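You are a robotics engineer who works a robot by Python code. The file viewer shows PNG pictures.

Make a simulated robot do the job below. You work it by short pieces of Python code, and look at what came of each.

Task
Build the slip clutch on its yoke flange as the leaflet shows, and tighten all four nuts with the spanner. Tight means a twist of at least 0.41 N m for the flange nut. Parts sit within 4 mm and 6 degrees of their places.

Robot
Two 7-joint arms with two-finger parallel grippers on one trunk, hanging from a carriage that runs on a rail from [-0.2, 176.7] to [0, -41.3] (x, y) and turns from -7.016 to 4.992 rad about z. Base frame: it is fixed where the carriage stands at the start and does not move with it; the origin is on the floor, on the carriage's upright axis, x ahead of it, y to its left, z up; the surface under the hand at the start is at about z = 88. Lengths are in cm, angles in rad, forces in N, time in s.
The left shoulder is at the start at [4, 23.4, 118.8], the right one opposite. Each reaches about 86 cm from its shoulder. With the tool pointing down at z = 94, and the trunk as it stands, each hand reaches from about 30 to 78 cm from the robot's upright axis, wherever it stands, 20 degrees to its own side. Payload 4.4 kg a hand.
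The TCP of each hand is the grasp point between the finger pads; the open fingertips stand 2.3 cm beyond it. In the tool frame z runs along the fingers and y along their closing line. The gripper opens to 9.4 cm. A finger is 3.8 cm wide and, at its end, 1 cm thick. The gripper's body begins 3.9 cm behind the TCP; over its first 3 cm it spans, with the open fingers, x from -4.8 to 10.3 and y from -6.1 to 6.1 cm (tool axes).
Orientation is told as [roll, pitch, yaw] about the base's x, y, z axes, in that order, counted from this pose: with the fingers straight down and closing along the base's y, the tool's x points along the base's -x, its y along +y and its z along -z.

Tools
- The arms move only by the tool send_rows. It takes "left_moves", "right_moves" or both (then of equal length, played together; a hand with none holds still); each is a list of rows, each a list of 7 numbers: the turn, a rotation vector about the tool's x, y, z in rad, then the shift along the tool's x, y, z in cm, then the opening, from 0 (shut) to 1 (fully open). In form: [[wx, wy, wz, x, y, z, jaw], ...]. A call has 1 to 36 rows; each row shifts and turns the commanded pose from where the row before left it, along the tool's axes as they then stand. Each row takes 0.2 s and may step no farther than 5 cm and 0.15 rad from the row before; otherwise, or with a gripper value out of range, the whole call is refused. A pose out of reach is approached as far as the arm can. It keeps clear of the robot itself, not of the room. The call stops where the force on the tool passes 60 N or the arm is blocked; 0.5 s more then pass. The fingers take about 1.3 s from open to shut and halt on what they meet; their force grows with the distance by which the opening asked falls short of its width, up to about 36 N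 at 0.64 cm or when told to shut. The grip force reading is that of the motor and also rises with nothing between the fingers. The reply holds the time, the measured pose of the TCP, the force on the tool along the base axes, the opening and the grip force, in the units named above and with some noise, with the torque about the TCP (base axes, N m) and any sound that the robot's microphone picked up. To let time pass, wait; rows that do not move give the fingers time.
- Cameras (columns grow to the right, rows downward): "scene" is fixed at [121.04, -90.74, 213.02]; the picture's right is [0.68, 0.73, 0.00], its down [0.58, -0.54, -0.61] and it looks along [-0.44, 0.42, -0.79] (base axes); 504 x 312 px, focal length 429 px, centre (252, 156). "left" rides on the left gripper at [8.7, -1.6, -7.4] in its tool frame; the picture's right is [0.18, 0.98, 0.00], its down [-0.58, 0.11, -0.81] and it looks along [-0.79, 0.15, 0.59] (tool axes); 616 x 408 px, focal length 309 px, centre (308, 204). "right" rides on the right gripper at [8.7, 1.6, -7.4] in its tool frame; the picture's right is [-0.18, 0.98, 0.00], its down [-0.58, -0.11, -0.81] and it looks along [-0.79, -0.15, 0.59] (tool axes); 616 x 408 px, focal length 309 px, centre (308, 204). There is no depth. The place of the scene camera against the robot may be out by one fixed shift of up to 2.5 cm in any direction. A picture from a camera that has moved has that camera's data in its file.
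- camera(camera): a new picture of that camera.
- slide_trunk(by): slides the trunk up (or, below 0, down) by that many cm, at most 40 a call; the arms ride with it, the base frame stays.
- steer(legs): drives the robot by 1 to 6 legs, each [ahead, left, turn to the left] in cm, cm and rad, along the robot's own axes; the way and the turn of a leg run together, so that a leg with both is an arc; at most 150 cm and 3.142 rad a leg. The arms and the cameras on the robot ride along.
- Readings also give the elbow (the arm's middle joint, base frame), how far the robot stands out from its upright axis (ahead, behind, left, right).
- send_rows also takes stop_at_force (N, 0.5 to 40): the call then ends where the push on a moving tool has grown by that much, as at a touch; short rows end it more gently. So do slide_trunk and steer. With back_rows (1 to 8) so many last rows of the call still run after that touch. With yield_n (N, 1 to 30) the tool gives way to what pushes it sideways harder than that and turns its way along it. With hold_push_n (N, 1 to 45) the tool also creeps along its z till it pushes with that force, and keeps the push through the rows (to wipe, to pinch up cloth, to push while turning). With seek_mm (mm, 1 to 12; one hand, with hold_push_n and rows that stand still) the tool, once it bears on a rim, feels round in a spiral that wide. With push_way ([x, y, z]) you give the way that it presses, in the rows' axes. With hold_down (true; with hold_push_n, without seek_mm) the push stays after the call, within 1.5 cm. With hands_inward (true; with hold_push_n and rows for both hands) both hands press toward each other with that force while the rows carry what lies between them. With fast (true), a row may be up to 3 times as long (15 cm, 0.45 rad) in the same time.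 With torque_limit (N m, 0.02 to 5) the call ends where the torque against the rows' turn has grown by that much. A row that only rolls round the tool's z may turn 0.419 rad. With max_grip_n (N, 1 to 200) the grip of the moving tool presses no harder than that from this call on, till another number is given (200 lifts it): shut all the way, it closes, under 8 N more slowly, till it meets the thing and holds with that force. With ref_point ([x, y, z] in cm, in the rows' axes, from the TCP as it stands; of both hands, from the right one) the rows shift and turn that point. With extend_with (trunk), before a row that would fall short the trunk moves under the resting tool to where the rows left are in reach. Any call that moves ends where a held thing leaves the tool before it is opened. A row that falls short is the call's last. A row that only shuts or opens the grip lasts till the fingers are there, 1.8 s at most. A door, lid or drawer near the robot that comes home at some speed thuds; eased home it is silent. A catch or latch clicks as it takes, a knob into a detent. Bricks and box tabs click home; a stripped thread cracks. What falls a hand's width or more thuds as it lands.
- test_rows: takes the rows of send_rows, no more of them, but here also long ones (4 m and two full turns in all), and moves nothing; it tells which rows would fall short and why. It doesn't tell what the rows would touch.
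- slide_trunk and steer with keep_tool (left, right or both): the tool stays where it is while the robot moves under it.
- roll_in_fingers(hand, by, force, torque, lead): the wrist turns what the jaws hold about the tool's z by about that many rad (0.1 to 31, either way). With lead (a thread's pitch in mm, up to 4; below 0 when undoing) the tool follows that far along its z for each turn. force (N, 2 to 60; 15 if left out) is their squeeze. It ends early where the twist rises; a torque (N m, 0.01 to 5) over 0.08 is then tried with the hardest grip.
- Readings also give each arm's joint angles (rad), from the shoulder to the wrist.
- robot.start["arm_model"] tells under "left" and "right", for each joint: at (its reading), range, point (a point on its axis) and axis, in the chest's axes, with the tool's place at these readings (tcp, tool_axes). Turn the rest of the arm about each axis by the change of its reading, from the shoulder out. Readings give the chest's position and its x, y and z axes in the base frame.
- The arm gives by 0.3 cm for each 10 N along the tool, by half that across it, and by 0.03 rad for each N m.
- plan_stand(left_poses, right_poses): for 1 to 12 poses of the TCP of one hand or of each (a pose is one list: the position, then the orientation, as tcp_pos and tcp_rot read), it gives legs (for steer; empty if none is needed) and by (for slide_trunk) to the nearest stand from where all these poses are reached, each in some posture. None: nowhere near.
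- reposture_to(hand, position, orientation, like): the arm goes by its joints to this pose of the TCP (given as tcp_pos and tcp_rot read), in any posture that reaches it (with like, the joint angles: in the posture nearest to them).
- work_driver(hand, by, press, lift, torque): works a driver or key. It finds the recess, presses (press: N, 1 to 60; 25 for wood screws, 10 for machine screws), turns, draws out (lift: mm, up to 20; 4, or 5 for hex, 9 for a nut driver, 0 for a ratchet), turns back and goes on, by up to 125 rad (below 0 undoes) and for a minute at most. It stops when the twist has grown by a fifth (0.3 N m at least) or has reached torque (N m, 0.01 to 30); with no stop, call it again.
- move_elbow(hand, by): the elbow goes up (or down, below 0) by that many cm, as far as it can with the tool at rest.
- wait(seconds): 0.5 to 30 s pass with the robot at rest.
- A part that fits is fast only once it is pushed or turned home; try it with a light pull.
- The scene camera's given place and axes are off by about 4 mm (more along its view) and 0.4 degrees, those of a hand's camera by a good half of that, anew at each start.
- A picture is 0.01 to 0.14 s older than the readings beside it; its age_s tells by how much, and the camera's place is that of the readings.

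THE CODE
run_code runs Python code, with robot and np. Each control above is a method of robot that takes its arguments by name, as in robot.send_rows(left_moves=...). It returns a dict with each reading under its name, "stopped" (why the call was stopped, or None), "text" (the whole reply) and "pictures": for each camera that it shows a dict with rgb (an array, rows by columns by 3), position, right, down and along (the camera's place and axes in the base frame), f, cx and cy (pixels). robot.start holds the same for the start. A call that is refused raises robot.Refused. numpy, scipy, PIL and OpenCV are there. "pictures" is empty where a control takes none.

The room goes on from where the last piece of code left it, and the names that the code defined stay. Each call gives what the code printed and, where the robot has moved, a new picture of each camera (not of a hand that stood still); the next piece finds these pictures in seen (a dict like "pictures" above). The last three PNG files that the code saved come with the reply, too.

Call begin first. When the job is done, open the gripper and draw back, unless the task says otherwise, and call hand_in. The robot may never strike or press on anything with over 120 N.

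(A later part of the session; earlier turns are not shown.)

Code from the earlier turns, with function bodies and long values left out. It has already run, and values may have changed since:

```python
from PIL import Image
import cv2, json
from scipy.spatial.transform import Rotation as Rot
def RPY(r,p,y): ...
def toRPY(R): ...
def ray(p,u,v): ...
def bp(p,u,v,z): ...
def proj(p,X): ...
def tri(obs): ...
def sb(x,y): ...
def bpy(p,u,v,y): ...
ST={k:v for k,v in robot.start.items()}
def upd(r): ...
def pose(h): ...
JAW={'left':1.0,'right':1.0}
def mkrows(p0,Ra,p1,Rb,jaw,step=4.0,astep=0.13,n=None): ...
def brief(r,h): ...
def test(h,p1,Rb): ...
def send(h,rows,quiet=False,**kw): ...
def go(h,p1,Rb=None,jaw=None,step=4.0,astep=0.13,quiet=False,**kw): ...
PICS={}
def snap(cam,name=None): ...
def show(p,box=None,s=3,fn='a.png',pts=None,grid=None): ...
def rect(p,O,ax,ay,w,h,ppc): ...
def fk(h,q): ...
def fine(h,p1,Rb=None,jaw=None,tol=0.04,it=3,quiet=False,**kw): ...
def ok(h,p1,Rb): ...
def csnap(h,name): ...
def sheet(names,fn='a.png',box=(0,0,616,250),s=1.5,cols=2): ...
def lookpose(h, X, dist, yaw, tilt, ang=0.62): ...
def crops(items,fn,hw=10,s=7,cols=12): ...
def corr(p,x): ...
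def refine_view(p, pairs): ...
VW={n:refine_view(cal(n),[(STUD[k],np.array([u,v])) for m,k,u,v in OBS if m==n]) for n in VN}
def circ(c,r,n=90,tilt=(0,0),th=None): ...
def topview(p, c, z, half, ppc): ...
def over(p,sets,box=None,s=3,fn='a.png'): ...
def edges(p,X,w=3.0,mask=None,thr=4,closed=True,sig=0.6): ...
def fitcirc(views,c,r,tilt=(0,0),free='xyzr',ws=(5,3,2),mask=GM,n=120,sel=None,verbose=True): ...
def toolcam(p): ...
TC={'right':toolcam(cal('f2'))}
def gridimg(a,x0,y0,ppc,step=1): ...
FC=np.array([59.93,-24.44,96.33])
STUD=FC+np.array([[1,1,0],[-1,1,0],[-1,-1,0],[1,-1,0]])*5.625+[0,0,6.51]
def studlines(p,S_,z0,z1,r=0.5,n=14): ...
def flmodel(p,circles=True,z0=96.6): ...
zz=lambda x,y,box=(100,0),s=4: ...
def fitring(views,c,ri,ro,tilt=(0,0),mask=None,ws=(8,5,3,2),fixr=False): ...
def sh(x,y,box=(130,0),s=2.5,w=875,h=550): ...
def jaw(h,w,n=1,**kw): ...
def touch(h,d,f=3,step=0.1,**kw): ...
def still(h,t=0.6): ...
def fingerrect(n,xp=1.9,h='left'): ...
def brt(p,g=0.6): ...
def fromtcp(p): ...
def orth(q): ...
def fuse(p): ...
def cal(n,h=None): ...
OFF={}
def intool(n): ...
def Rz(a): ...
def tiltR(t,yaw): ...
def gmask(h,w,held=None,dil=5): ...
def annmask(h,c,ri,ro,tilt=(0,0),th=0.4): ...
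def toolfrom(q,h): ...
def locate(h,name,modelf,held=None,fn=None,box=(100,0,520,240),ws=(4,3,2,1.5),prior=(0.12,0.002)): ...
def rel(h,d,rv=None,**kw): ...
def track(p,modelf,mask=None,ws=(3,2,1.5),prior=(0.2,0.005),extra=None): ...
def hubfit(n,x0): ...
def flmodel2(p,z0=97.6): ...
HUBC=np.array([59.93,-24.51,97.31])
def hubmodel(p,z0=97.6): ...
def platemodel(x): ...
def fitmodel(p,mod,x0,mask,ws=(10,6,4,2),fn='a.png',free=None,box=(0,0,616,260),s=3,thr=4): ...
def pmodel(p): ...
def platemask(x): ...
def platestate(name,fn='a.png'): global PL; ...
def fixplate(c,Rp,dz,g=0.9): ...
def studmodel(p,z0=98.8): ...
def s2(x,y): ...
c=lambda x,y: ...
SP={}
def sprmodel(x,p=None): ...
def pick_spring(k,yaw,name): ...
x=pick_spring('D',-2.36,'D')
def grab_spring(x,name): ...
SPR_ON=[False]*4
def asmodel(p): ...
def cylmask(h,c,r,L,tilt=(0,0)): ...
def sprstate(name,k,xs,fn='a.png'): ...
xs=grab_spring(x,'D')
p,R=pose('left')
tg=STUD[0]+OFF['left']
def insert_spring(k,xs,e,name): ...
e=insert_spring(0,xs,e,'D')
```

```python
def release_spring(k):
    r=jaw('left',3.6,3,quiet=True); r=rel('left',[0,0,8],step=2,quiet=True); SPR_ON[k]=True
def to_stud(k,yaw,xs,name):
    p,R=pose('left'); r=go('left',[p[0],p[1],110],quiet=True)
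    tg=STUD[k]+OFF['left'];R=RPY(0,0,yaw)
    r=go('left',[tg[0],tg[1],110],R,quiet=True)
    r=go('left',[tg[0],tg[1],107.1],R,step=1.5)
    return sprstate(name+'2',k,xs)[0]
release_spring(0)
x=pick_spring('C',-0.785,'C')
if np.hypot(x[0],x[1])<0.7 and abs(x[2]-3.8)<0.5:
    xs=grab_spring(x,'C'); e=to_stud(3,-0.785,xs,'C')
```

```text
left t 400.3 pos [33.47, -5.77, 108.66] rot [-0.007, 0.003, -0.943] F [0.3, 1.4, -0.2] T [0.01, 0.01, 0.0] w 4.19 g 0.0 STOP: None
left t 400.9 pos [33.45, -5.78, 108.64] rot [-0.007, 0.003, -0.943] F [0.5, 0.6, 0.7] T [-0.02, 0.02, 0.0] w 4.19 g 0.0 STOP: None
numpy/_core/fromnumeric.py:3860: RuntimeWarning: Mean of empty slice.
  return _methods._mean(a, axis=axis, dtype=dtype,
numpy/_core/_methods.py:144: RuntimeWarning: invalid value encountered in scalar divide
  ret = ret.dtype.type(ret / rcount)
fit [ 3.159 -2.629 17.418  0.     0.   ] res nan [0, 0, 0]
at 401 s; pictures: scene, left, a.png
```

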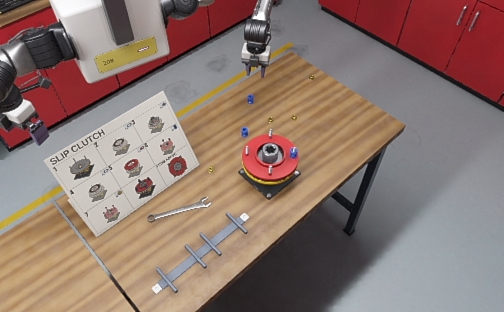

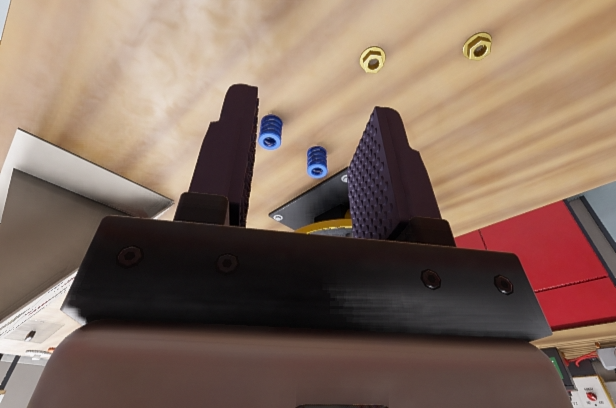

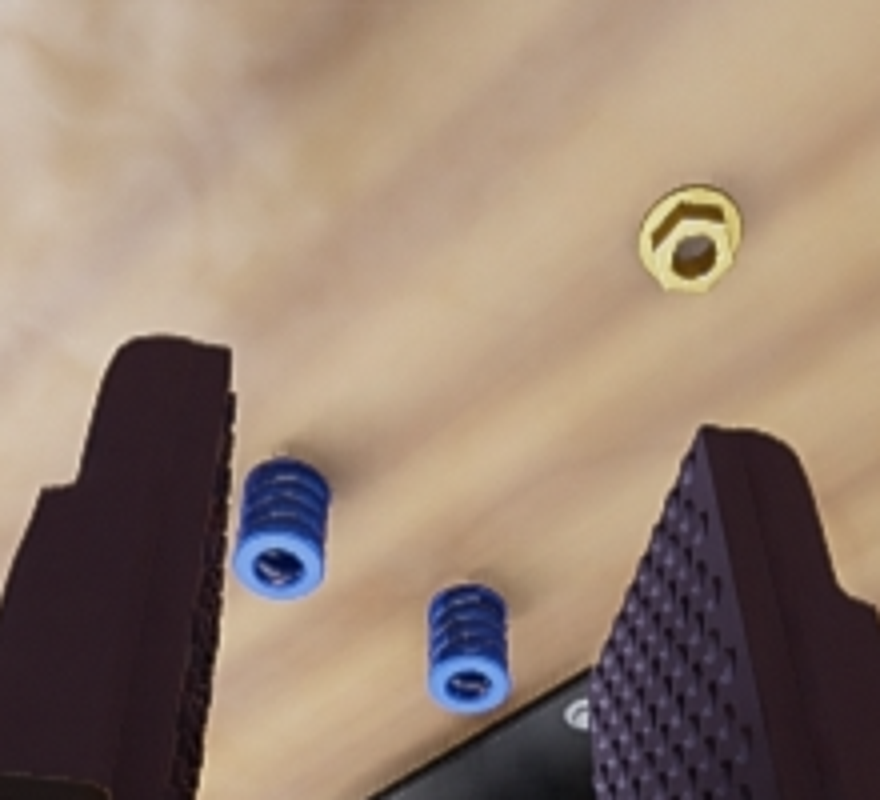

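```python
print(ST['text'][-400:],ST['left_joint angles'])
def send(h,rows,quiet=False,**kw):
    r=None
    for i in range(0,len(rows),36):
        r=upd(robot.send_rows(**{h+'_moves':rows[i:i+36]},**kw))
        JAW[h]=rows[min(i+35,len(rows)-1)][6]
        extra=[l for l in r['text'].split('\n') if ('short' in l or 'sound' in l or 'heard' in l or ':' not in l) and l.strip() and l!=r['stopped']]
        if extra: print('NOTE',extra)
        if 'short' in r['text']:
            brief(r,h); raise RuntimeError('fell short')
        if r['stopped']: break
    if not quiet or r['stopped']: brief(r,h)
    return r
R=RPY(0,0,-0.785)
print(ok('left',[36,-5,99],R))
r=go('left',[36,-5,99],R)
print(ok('left',[29.34,-4.8,95],R),ST['left_joint angles'])
```

```text
01, 0.02]
right_width: 9.4
right_gripper_force: 0.1
right_joint angles: [1.939, 1.326, -1.417, 2.21, -1.176, 1.92, -1.173]
right_elbow: [3.33, -100.82, 134.02]
trunk travel left (down, up): [-42.8, 34.2]
robot x, y, heading: [-0.05, -39.83, -0.194]
stands out: [41.0, 9.4, 68.2, 66.2]
chest position: [0.05, -39.89, 129.27]
chest axes: [[0.9809, -0.1945, 0.0], [0.1945, 0.9809, 0.0], [0.0, 0.0, 1.0]] [0.661, 1.761, -0.932, 2.512, 1.454, -1.299, 0.072]
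True
left t 402.0 pos [35.82, -5.03, 98.86] rot [-0.004, 0.007, -0.786] F [0.0, 0.2, 0.4] T [0.0, 0.01, 0.0] w 4.19 g 0.0 STOP: None
True [0.527, 1.597, -1.058, 2.344, 1.204, -1.189, 0.236]
at 402 s; pictures: scene, left
```

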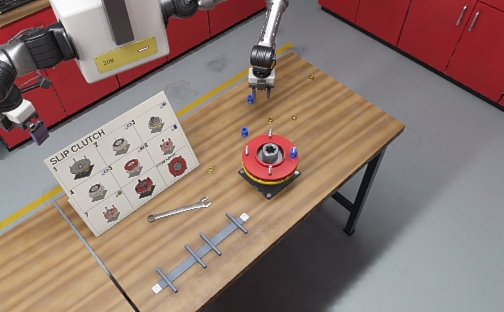

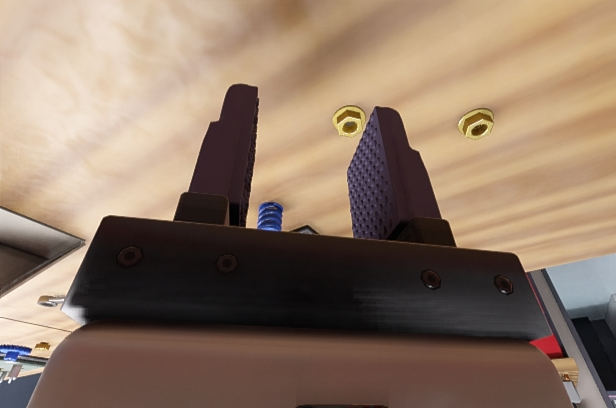

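```python
def go(h,p1,Rb=None,jaw=None,step=4.0,astep=0.13,quiet=False,**kw):
    p0,Ra=pose(h)
    if Rb is None: Rb=Ra
    if jaw is None: jaw=JAW[h]
    r=send(h,mkrows(p0,Ra,p1,Rb,jaw,step,astep),quiet=quiet,**kw)
    p,R=pose(h)
    if not r['stopped'] and (np.linalg.norm(p-p1)>1.0 or Rot.from_matrix(R.T@Rb).magnitude()>0.06):
        brief(r,h);print(ST[h+'_joint angles']);raise RuntimeError('fell short')
    if r['stopped'] and not kw: raise RuntimeError('stopped')
    return r
def see_spring(k,name):
    X=SP[k]
    still('left');csnap('left',name+'0');t,Rt=pose('left')
    x0=Rt.T@(np.array([X[0],X[1],91.25])-t);ax=Rt.T@[0,0,-1.]
    return fitmodel(intool(name+'0'),sprmodel,[*x0,-ax[1],np.arcsin(ax[0])],gmask('left',4.2),ws=(10,6,3,2),free=[0,1,2],box=(200,0,420,200),s=4)
r=go('left',[29.34,-4.8,95],R,step=2)
x=see_spring('C','C')
if np.hypot(x[0],x[1])<0.7 and abs(x[2]-3.8)<0.5:
    xs=grab_spring(x,'C'); r=go('left',[38,-5,101]); e=to_stud(3,-0.785,xs,'C')
```

```text
left t 403.4 pos [29.48, -5.12, 95.14] rot [0.006, -0.006, -0.786] F [0.5, -0.6, 1.1] T [0.03, -0.04, -0.04] w 4.19 g 0.0 STOP: None
left t 404.0 pos [29.44, -5.08, 95.11] rot [0.006, -0.007, -0.785] F [-0.1, -0.2, -0.3] T [-0.01, 0.0, -0.02] w 4.19 g 0.0 STOP: None
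fit [0.443 0.013 3.648 0.006 0.007] res 0.25 [27, 36, 26]
left t 408.5 pos [29.23, -4.46, 91.77] rot [0.006, -0.007, -0.785] F [0.0, -0.5, -0.2] T [0.0, 0.02, 0.01] w 2.4 g 15.2 STOP: None
left t 410.1 pos [29.29, -4.53, 94.62] rot [0.006, -0.003, -0.785] F [0.3, 0.1, -1.3] T [-0.02, -0.03, -0.01] w 2.4 g 14.9 STOP: None
fit [-0.355 -0.01   0.477  0.     0.057] res 0.23 [24, 22, 21]
left t 411.1 pos [37.58, -5.1, 101.24] rot [0.006, -0.003, -0.785] F [0.7, -0.7, -0.9] T [0.02, 0.03, -0.04] w 2.4 g 15.7 STOP: None
left t 415.5 pos [65.63, -29.73, 107.09] rot [-0.005, 0.001, -0.781] F [-0.6, -0.2, 0.0] T [-0.01, -0.03, 0.0] w 2.4 g 14.9 STOP: None
C2 tool(vis) [ 65.703 -30.095 107.011] rpy [-0.004 -0.004 -0.781] read [ 65.63 -29.7  107.1 ] res 0.12 n 63
spring bottom - stud tip [ 0.265 -0.18   0.501] axis [-0.04   0.034 -0.999]
at 416 s; pictures: scene, left, b.png, a.png
```

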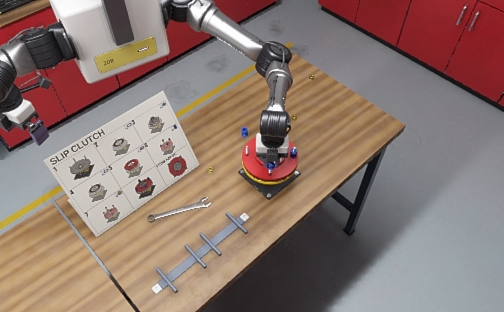

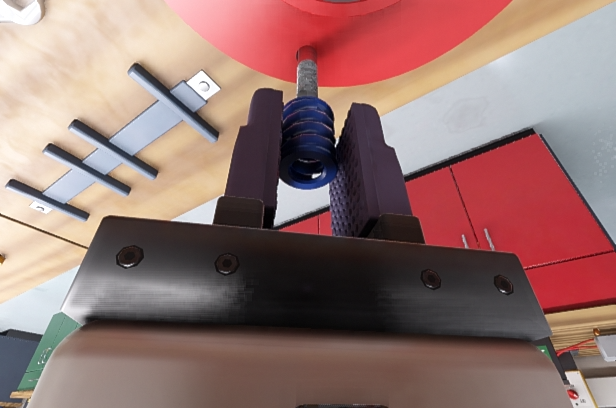

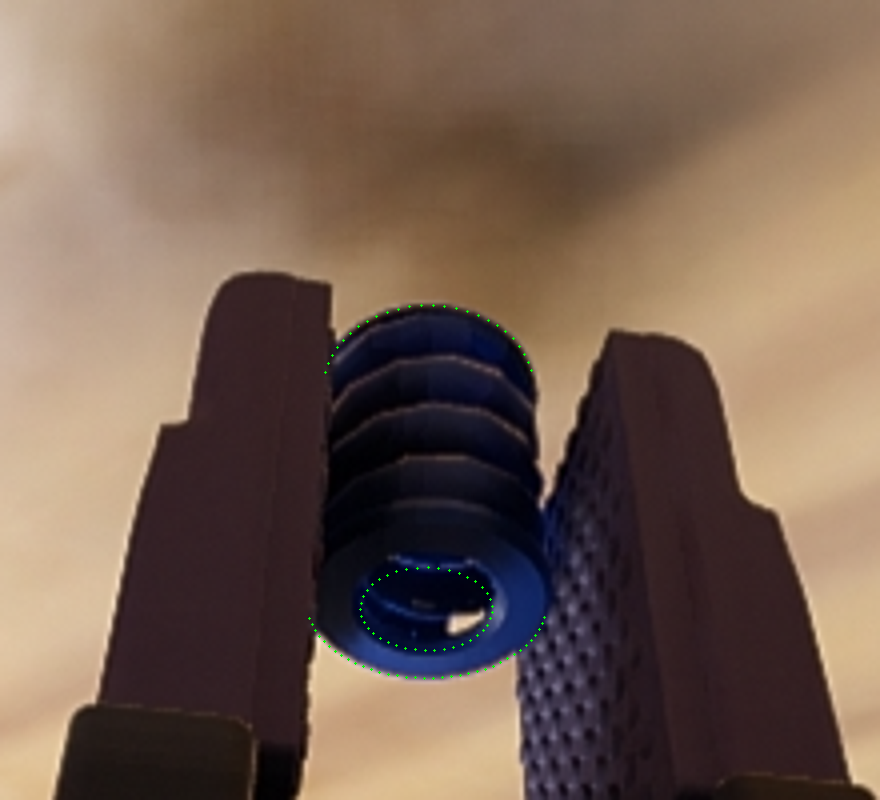

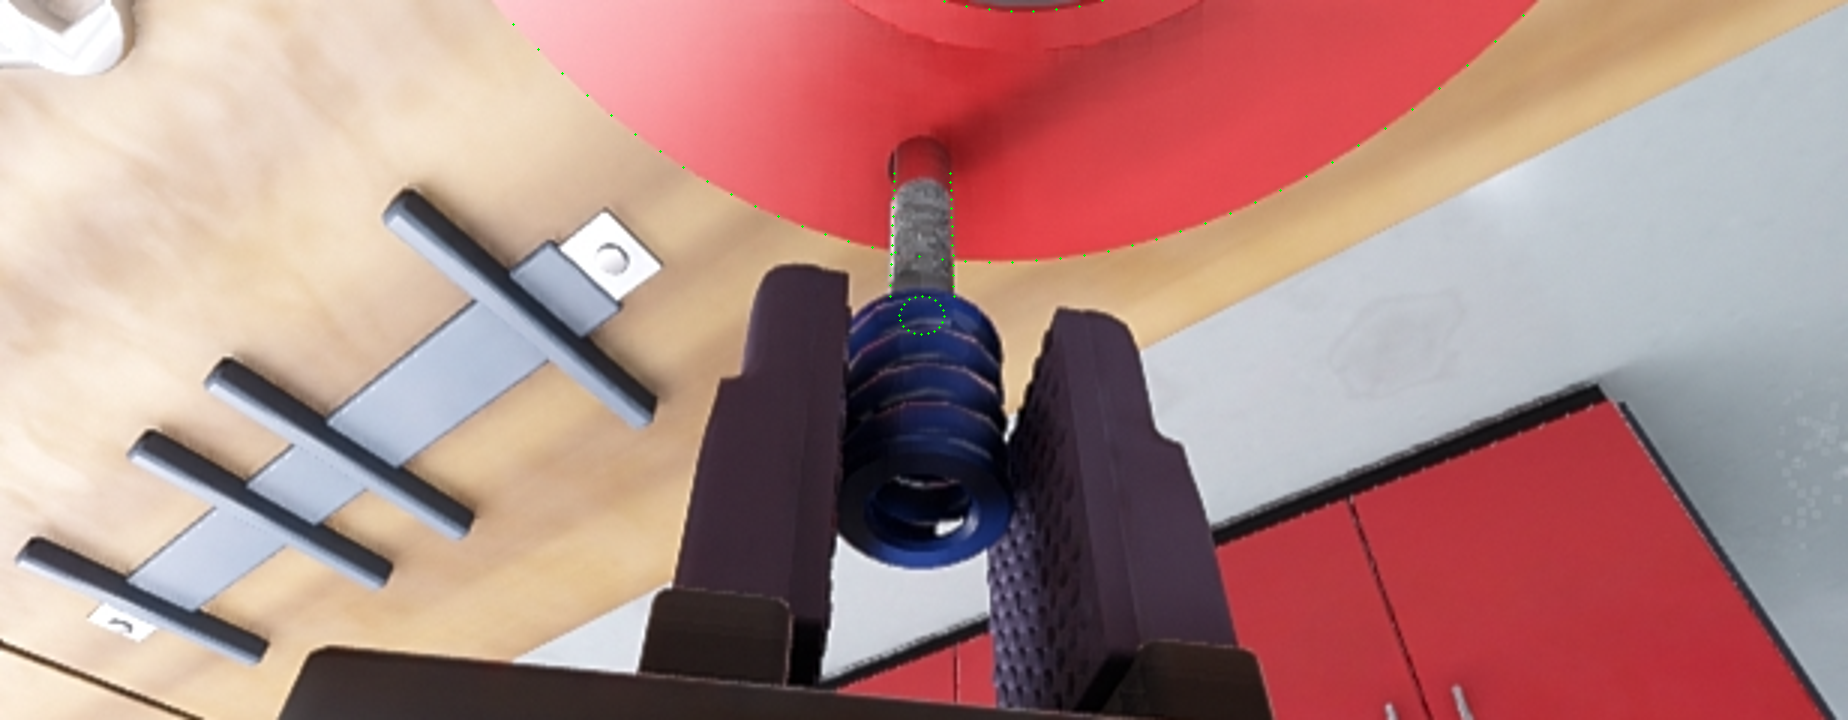

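```python
xs=fitmodel(intool('C1'),sprmodel,[-0.1,0,0.31,0,0],gmask('left',2.4,dil=1),ws=(8,5,3,2),free=[0,1],box=(200,20,420,220),s=4,fn='b.png')
def grab_spring(x,name,zt=0.3):
    p0,R=pose('left');ax=Rot.from_rotvec([x[3],x[4],0]).as_matrix()[:,2]
    r=touch('left',R@(x[:3]-zt*ax),f=4,step=0.4,quiet=True)
    r=jaw('left',2.9,1,quiet=True); r=jaw('left',0,2,max_grip_n=18)
    xx=x[:3]-R.T@(pose('left')[0]-p0)
    r=rel('left',[0,0,3],step=1,quiet=True); still('left'); csnap('left',name+'1')
    return fitmodel(intool(name+'1'),sprmodel,[xx[0],0,xx[2],0,x[4]],gmask('left',2.4,dil=1),ws=(8,5,3,2),free=[0,1],box=(200,20,420,220),s=4,fn='b.png')
e,ax=sprstate('C2',3,xs,None)
e=insert_spring(3,xs,e,'C')
```

```text
fit [-0.089 -0.04   0.31   0.     0.   ] res 0.43 [22, 22, 21]
C2 tool(vis) [ 65.712 -30.085 107.013] rpy [-0.004 -0.004 -0.78 ] read [ 65.63 -29.69 107.1 ] res 0.21 n 66
spring bottom - stud tip [ 0.194 -0.132  0.664] axis [ 0.001 -0.006 -1.   ]
C3 tool(vis) [ 65.579 -29.974 106.752] rpy [-0.004 -0.005 -0.78 ] read [ 65.59 -29.51 106.78] res 0.15 n 68
spring bottom - stud tip [ 0.062 -0.021  0.403] axis [ 0.001 -0.006 -1.   ]
left t 419.0 pos [65.58, -29.68, 106.5] rot [-0.005, 0.003, -0.781] F [0.6, -0.1, 0.6] T [0.0, 0.0, 0.0] w 2.4 g 15.3 STOP: stopped in row 5 (left hand): the force on the tool changed by as much as was asked; the commanded pose now lies on the row's line, as far along as the tool got
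C4 tool(vis) [ 65.589 -29.996 106.42 ] rpy [-0.004 -0.005 -0.779] read [ 65.57 -29.68 106.5 ] res 0.15 n 64
spring bottom - stud tip [ 0.073 -0.043  0.07 ] axis [ 0.001 -0.006 -1.   ]
at 420 s; pictures: scene, left, b.png, a.png
```

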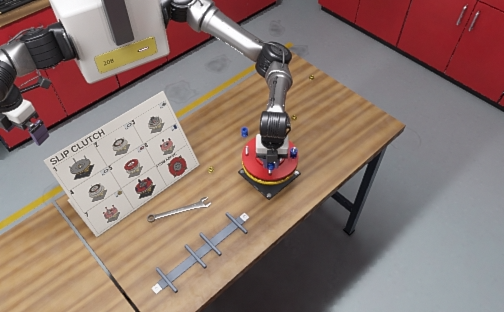

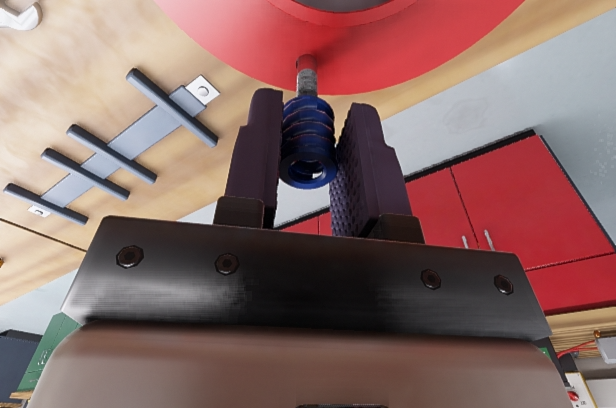

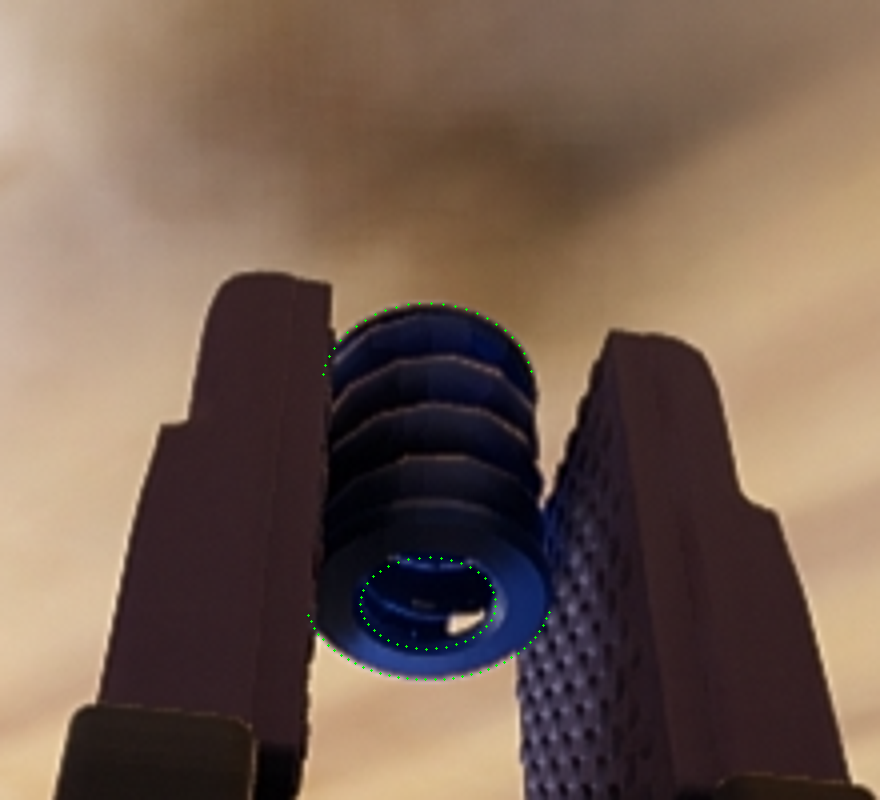

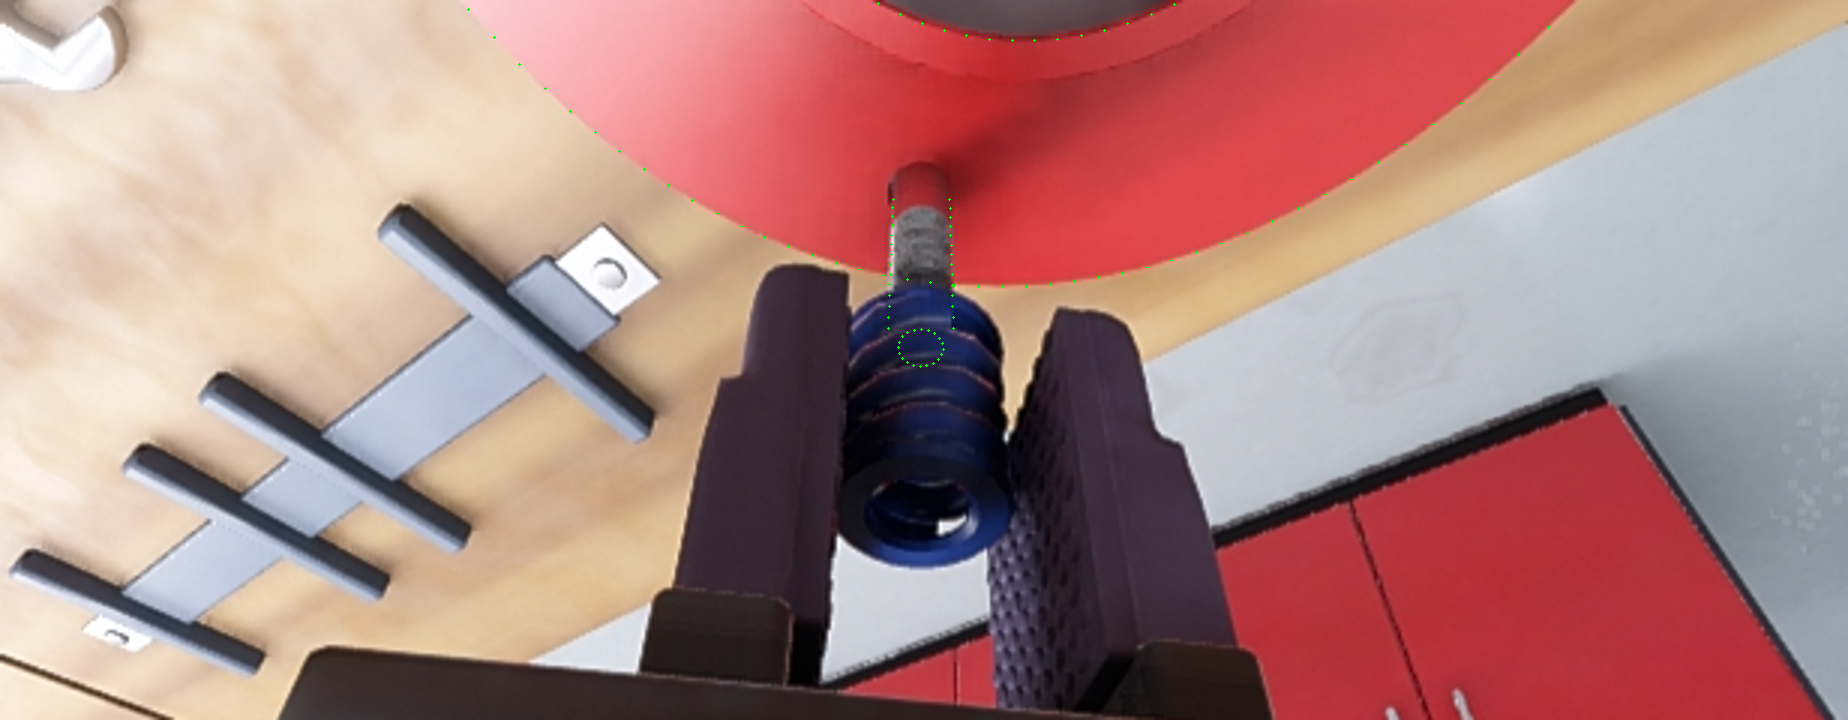

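```python
Image.fromarray(np.hstack([np.array(Image.fromarray(brt(PICS[n])['rgb']).crop((265,40,350,200)).resize((510,960),Image.BICUBIC)) for n in('C3','C4')])).save('c.png')
r=rel('left',[0,0,0.7]); print(ST['left_joint angles'])
p,R=pose('left')
for yaw in(-2.3,-3.6):
    if ok('left',p,RPY(0,0,yaw)): r=go('left',p,RPY(0,0,yaw))
print(ST['left_joint angles'])
e,ax=sprstate('C5',3,xs)
x2=fitmodel(intool('C5'),sprmodel,[-0.1,0,0.35,0,0],gmask('left',2.4,dil=1),ws=(8,5,3,2),free=[0,1,4],box=(200,20,420,220),s=4,fn='b.png')
```

```text
left t 420.2 pos [65.44, -29.61, 107.14] rot [-0.006, 0.003, -0.781] F [0.0, 0.5, 0.1] T [0.02, 0.0, 0.0] w 2.4 g 15.7 STOP: None
[1.206, 0.557, -1.101, 1.349, 1.21, -1.756, 0.103]
left t 422.9 pos [65.45, -29.66, 107.14] rot [-0.002, -0.003, -2.296] F [0.1, -0.1, -1.1] T [0.02, 0.02, 0.0] w 2.4 g 15.5 STOP: None
left t 425.4 pos [65.46, -29.61, 107.15] rot [-0.006, 0.004, 2.682] F [-0.2, 0.6, -1.3] T [-0.02, 0.0, 0.04] w 2.4 g 15.4 STOP: None
[1.325, 0.599, -1.319, 1.358, 1.342, -1.632, -2.679]
C5 tool(vis) [ 65.42  -29.936 106.949] rpy [-0.007  0.005  2.685] read [ 65.45 -29.62 107.12] res 0.14 n 145
spring bottom - stud tip [-0.169  0.218  0.599] axis [ 0.008  0.004 -1.   ]
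fit [-0.234 -0.099  0.35   0.     0.064] res 0.68 [31, 19, 18]
at 426 s; pictures: scene, left, c.png, a.png, b.png
```

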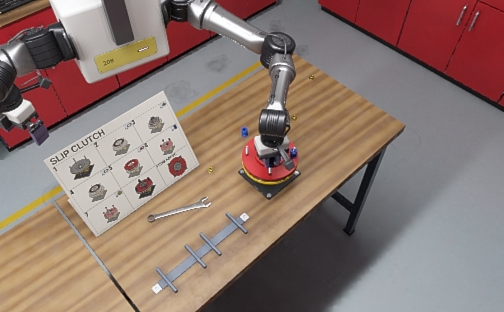

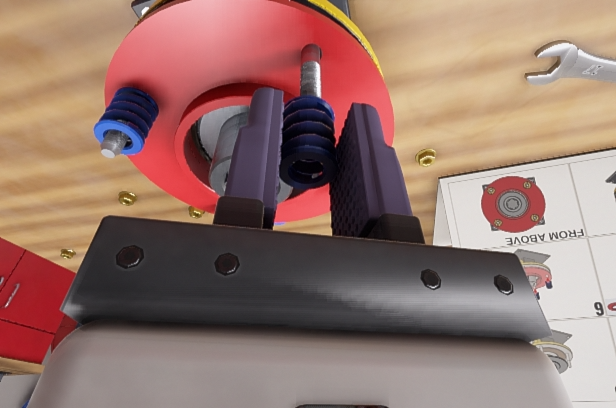

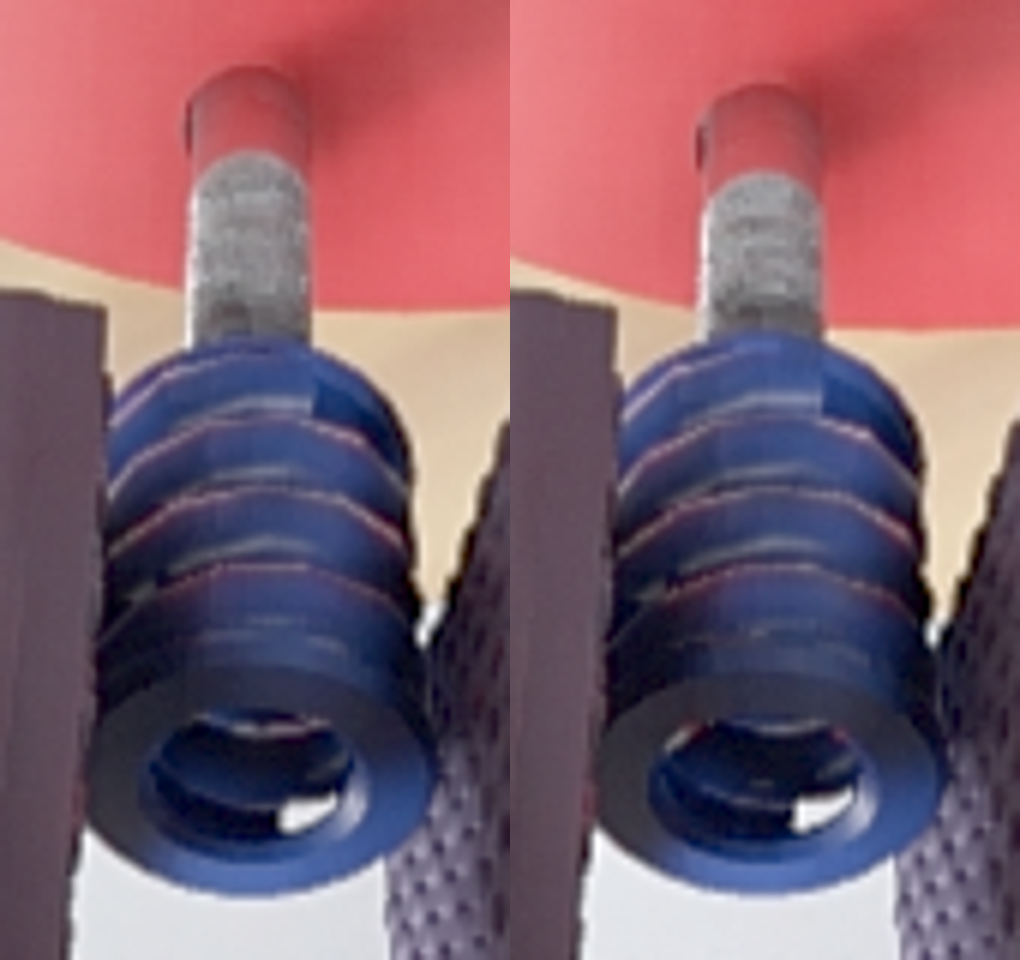

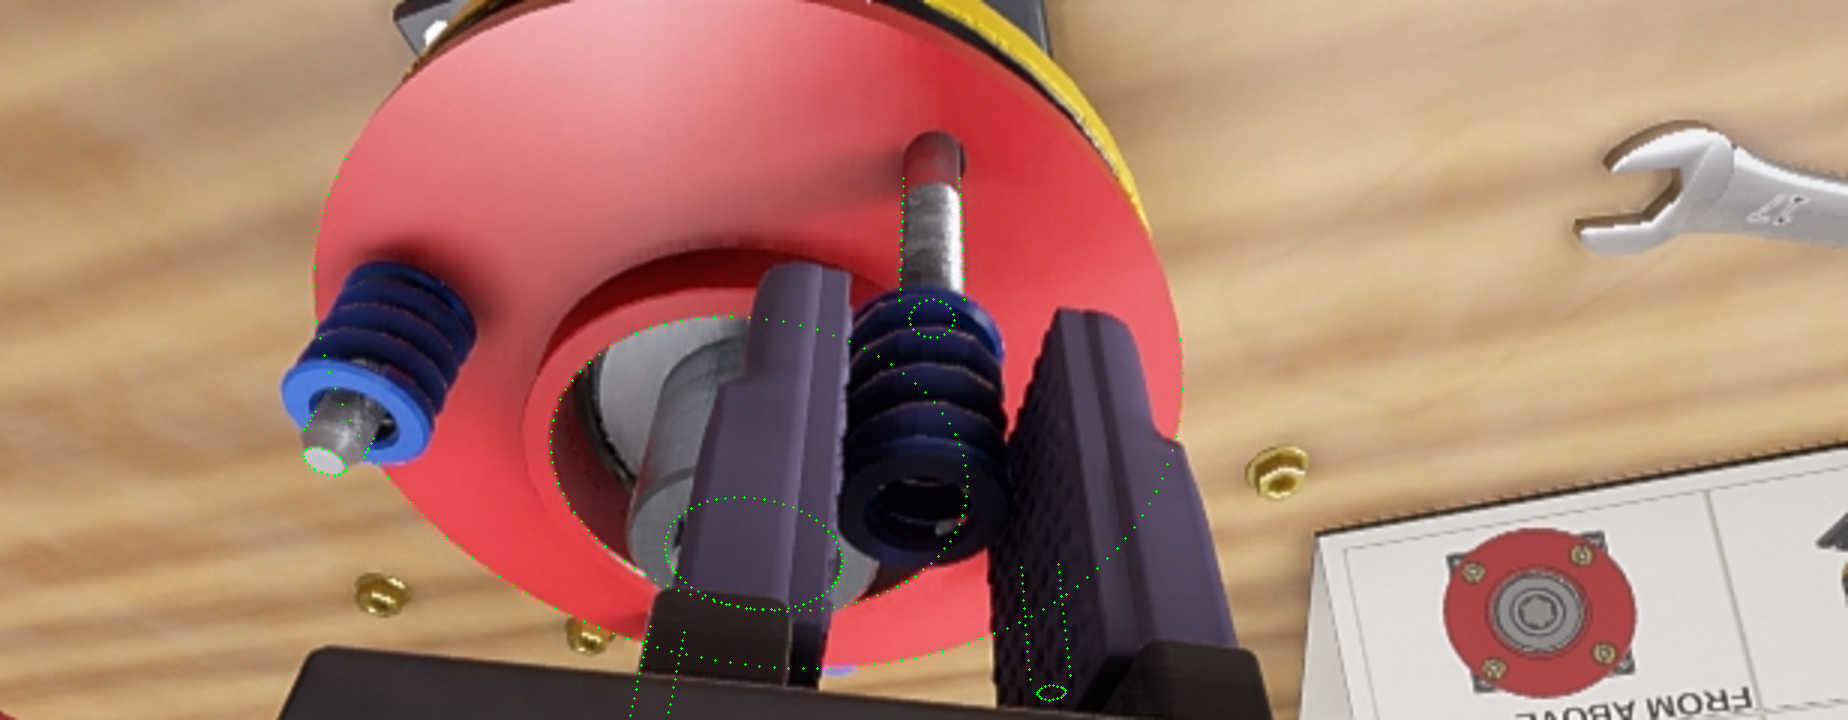

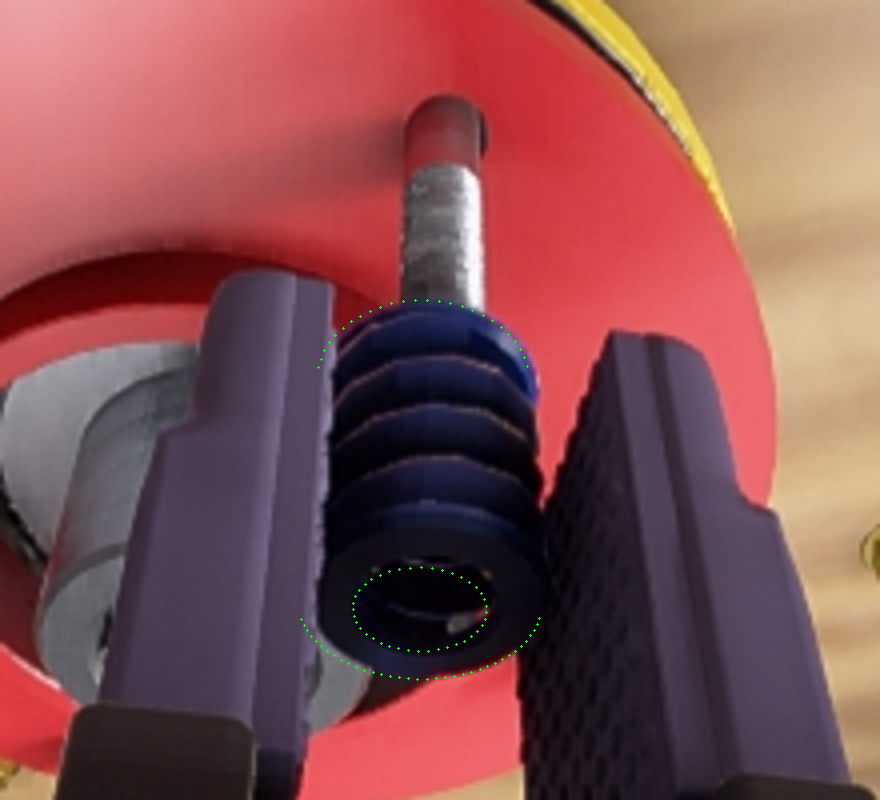

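```python
def insert_spring(k,xs,e,name):
    for i in range(5):
        if np.hypot(*e[:2])<0.045: break
        r=rel('left',[-0.8*e[0],-0.8*e[1],-max(0,min(0.3,e[2]-0.25))],quiet=True)
        e,ax=sprstate(name+'3',k,xs,None)
    r=touch('left',[0,0,-(e[2]+1.0)],f=4,step=0.08)
    if not r['stopped']: r=touch('left',[0,0,-2.9],f=4,step=0.15)
    if not r['stopped']: r=touch('left',[0,0,-0.9],f=4,step=0.06)
    e,ax=sprstate(name+'4',k,xs)
    return e
xs=np.array([-0.12,0,0.36,0,0])
e,ax=sprstate('C5',3,xs,None)
e=insert_spring(3,xs,e,'C')
```

```text
C5 tool(vis) [ 65.409 -29.942 106.938] rpy [-0.007  0.005  2.685] read [ 65.44 -29.63 107.12] res 0.12 n 142
spring bottom - stud tip [-0.226  0.19   0.538] axis [ 0.008  0.004 -1.   ]
C3 tool(vis) [ 65.607 -30.017 106.708] rpy [-0.007  0.006  2.683] read [ 65.78 -29.75 106.91] res 0.21 n 134
spring bottom - stud tip [-0.027  0.114  0.308] axis [ 0.008  0.004 -1.   ]
C3 tool(vis) [ 65.595 -30.07  106.666] rpy [-0.007  0.006  2.684] read [ 65.77 -29.8  106.87] res 0.22 n 138
spring bottom - stud tip [-0.037  0.06   0.266] axis [ 0.009  0.003 -1.   ]
C3 tool(vis) [ 65.673 -30.167 106.644] rpy [-0.007  0.006  2.684] read [ 65.82 -30.01 106.77] res 0.20 n 135
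spring bottom - stud tip [ 0.04  -0.034  0.243] axis [ 0.008  0.004 -1.   ]
C3 tool(vis) [ 65.584 -30.242 106.621] rpy [-0.008  0.006  2.683] read [ 65.75 -29.96 106.85] res 0.19 n 136
spring bottom - stud tip [-0.049 -0.108  0.221] axis [ 0.008  0.004 -1.   ]
C3 tool(vis) [ 65.581 -30.091 106.577] rpy [-0.007  0.005  2.685] read [ 65.77 -29.86 106.82] res 0.20 n 136
spring bottom - stud tip [-0.053  0.041  0.176] axis [ 0.008  0.004 -1.   ]
left t 435.0 pos [65.75, -29.77, 105.67] rot [-0.006, 0.006, 2.684] F [0.4, -0.6, -0.5] T [0.0, 0.0, 0.0] w 2.4 g 15.6 STOP: None
left t 439.4 pos [65.85, -29.9, 102.85] rot [-0.005, 0.004, 2.684] F [0.1, -0.1, -0.8] T [-0.02, 0.01, -0.03] w 2.4 g 15.4 STOP: None
left t 442.1 pos [65.87, -29.85, 102.49] rot [-0.005, 0.004, 2.684] F [0.0, 0.8, 0.3] T [0.02, 0.02, -0.02] w 2.4 g 15.2 STOP: stopped in row 11 (left hand): the force on the tool changed by as much as was asked; the commanded pose now lies on the row's line, as far along as the tool got
C4 tool(vis) [ 65.6   -30.159 102.461] rpy [-0.006  0.005  2.686] read [ 65.87 -29.85 102.49] res 0.35 n 38
spring bottom - stud tip [-0.039 -0.029 -3.94 ] axis [ 0.007  0.003 -1.   ]
at 443 s; pictures: scene, left, a.png
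```

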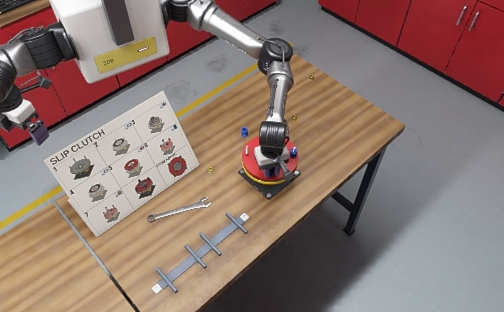

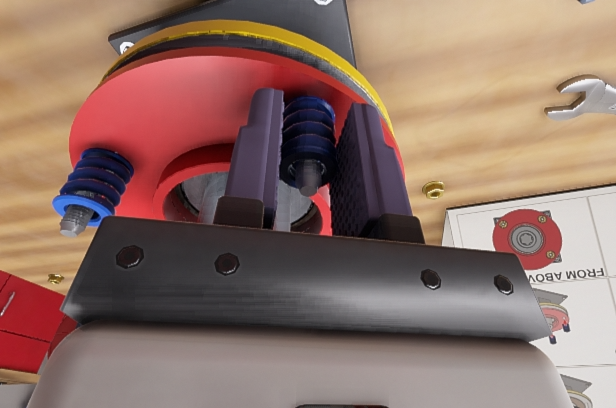

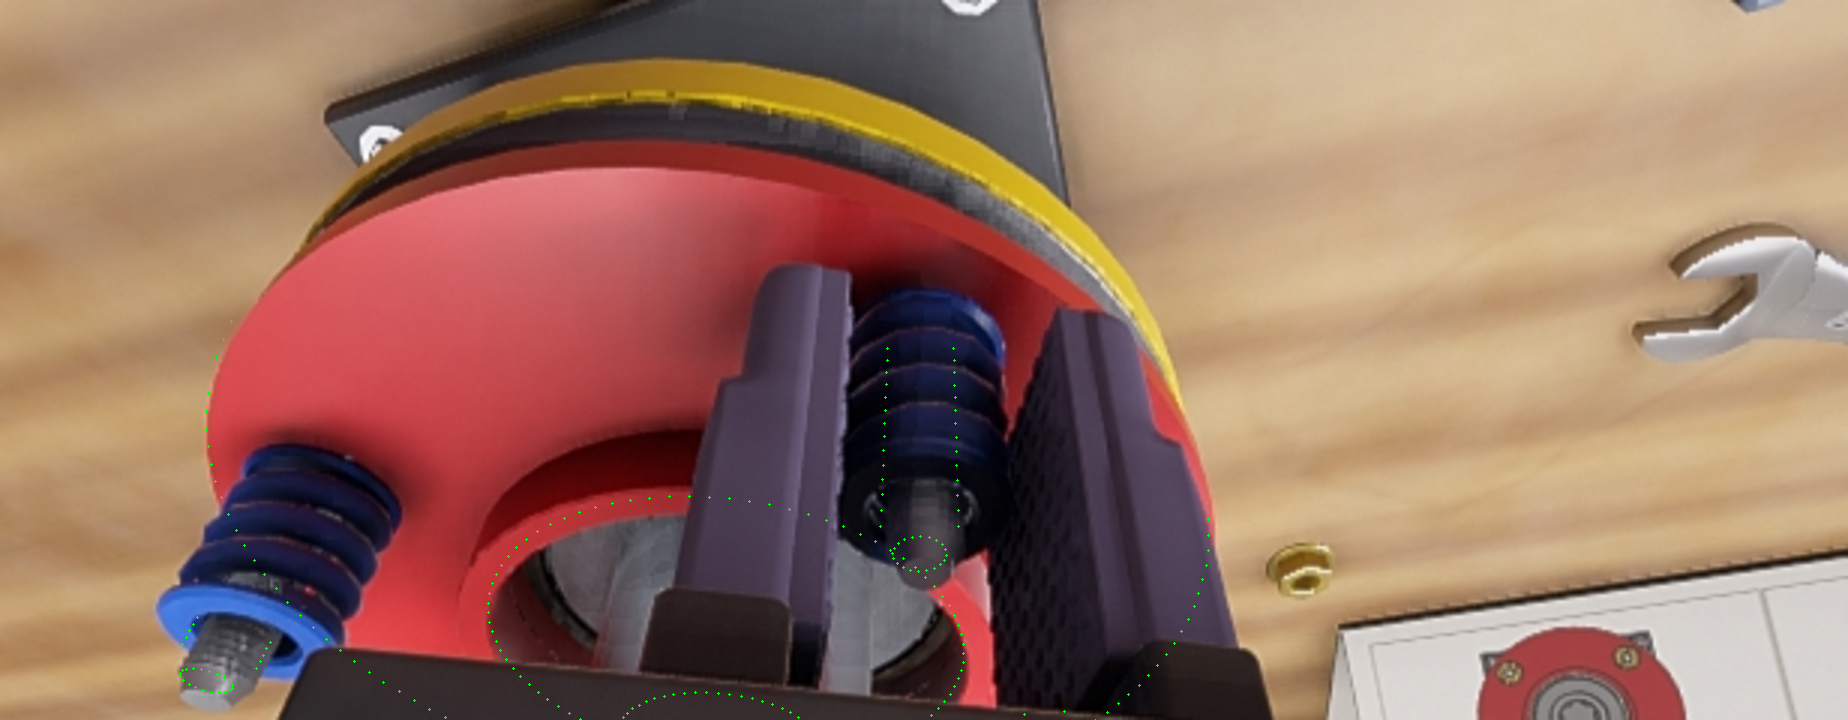

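```python
r=jaw('left',3.1,3,quiet=True); r=rel('left',[0,0,8],step=2,quiet=True); SPR_ON[3]=True
def asmodel(p):
    M=[]
    for k,S_ in enumerate(STUD):
        for l in studlines(p,S_,101.9 if SPR_ON[k] else 98.8,102.4,n=5 if SPR_ON[k] else 14): M.append((l,False))
        M.append((circ(S_,0.34,20),True))
    M.append((circ([*HUBC[:2],101.81],1.91,60),True))
    M.append((circ([59.99,-24.535,99.81],4.7,90),True))
    M.append((circ([59.995,-24.53,98.43],9.69,130),True))
    d=p['position'][:2]-FC[:2];a=np.arctan2(d[1],d[0])
    if np.linalg.norm(d)>10:
        M.append((circ([59.99,-24.535,99.81],5.3,th=a+np.linspace(-.7,.7,20)),False))
        M.append((circ([59.99,-24.535,98.43],5.3,th=a+np.linspace(-.7,.7,20)),False))
    return M
r=go('left',[55,-20,110],RPY(0,0,-1.5),jaw=4.2/9.4,quiet=True)
R=RPY(0,0,0.785)
r=go('left',[*SP['A'][:2],108],R,quiet=True)
r=go('left',[*SP['A'][:2],95],R,step=3);print(ST['left_joint angles'])
x=see_spring('A','A')
if np.hypot(x[0],x[1])<0.7 and abs(x[2]-3.8)<0.5:
    xs=grab_spring(x,'A'); xs[1]=0; e=to_stud(2,0.785,xs,'A')
```

```text
left t 454.3 pos [40.52, -18.43, 94.92] rot [0.004, 0.0, 0.783] F [-0.4, 0.0, -0.2] T [-0.03, -0.01, -0.01] w 4.21 g 0.1 STOP: None
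[0.717, 1.11, -1.169, 2.229, 1.059, -1.491, 2.042]
left t 454.9 pos [40.52, -18.44, 94.96] rot [0.004, -0.002, 0.783] F [0.0, 0.8, -0.3] T [0.02, -0.01, -0.01] w 4.21 g 0.0 STOP: None
fit [ 0.042 -0.102  3.564  0.004  0.002] res 0.48 [38, 36, 25]
left t 459.1 pos [40.59, -18.56, 91.82] rot [0.004, 0.0, 0.783] F [-0.9, 0.4, -0.2] T [0.0, 0.0, -0.04] w 2.43 g 16.6 STOP: None
left t 460.7 pos [40.63, -18.54, 94.78] rot [0.004, 0.0, 0.783] F [-0.1, 1.0, -1.1] T [0.02, 0.0, -0.02] w 2.43 g 16.5 STOP: None
fit [-0.069  0.001  0.425  0.     0.002] res 0.45 [34, 22, 22]
left t 464.2 pos [54.31, -29.92, 107.15] rot [-0.002, 0.001, 0.789] F [0.5, 0.2, -0.1] T [0.02, 0.04, 0.01] w 2.43 g 16.7 STOP: None
A2 tool(vis) [ 54.443 -29.817 107.101] rpy [0.007 0.01  0.781] read [ 54.32 -29.94 107.14] res 0.38 n 126
spring bottom - stud tip [0.14  0.284 0.636] axis [-0.013 -0.004 -1.   ]
at 465 s; pictures: scene, left, b.png, a.png
```

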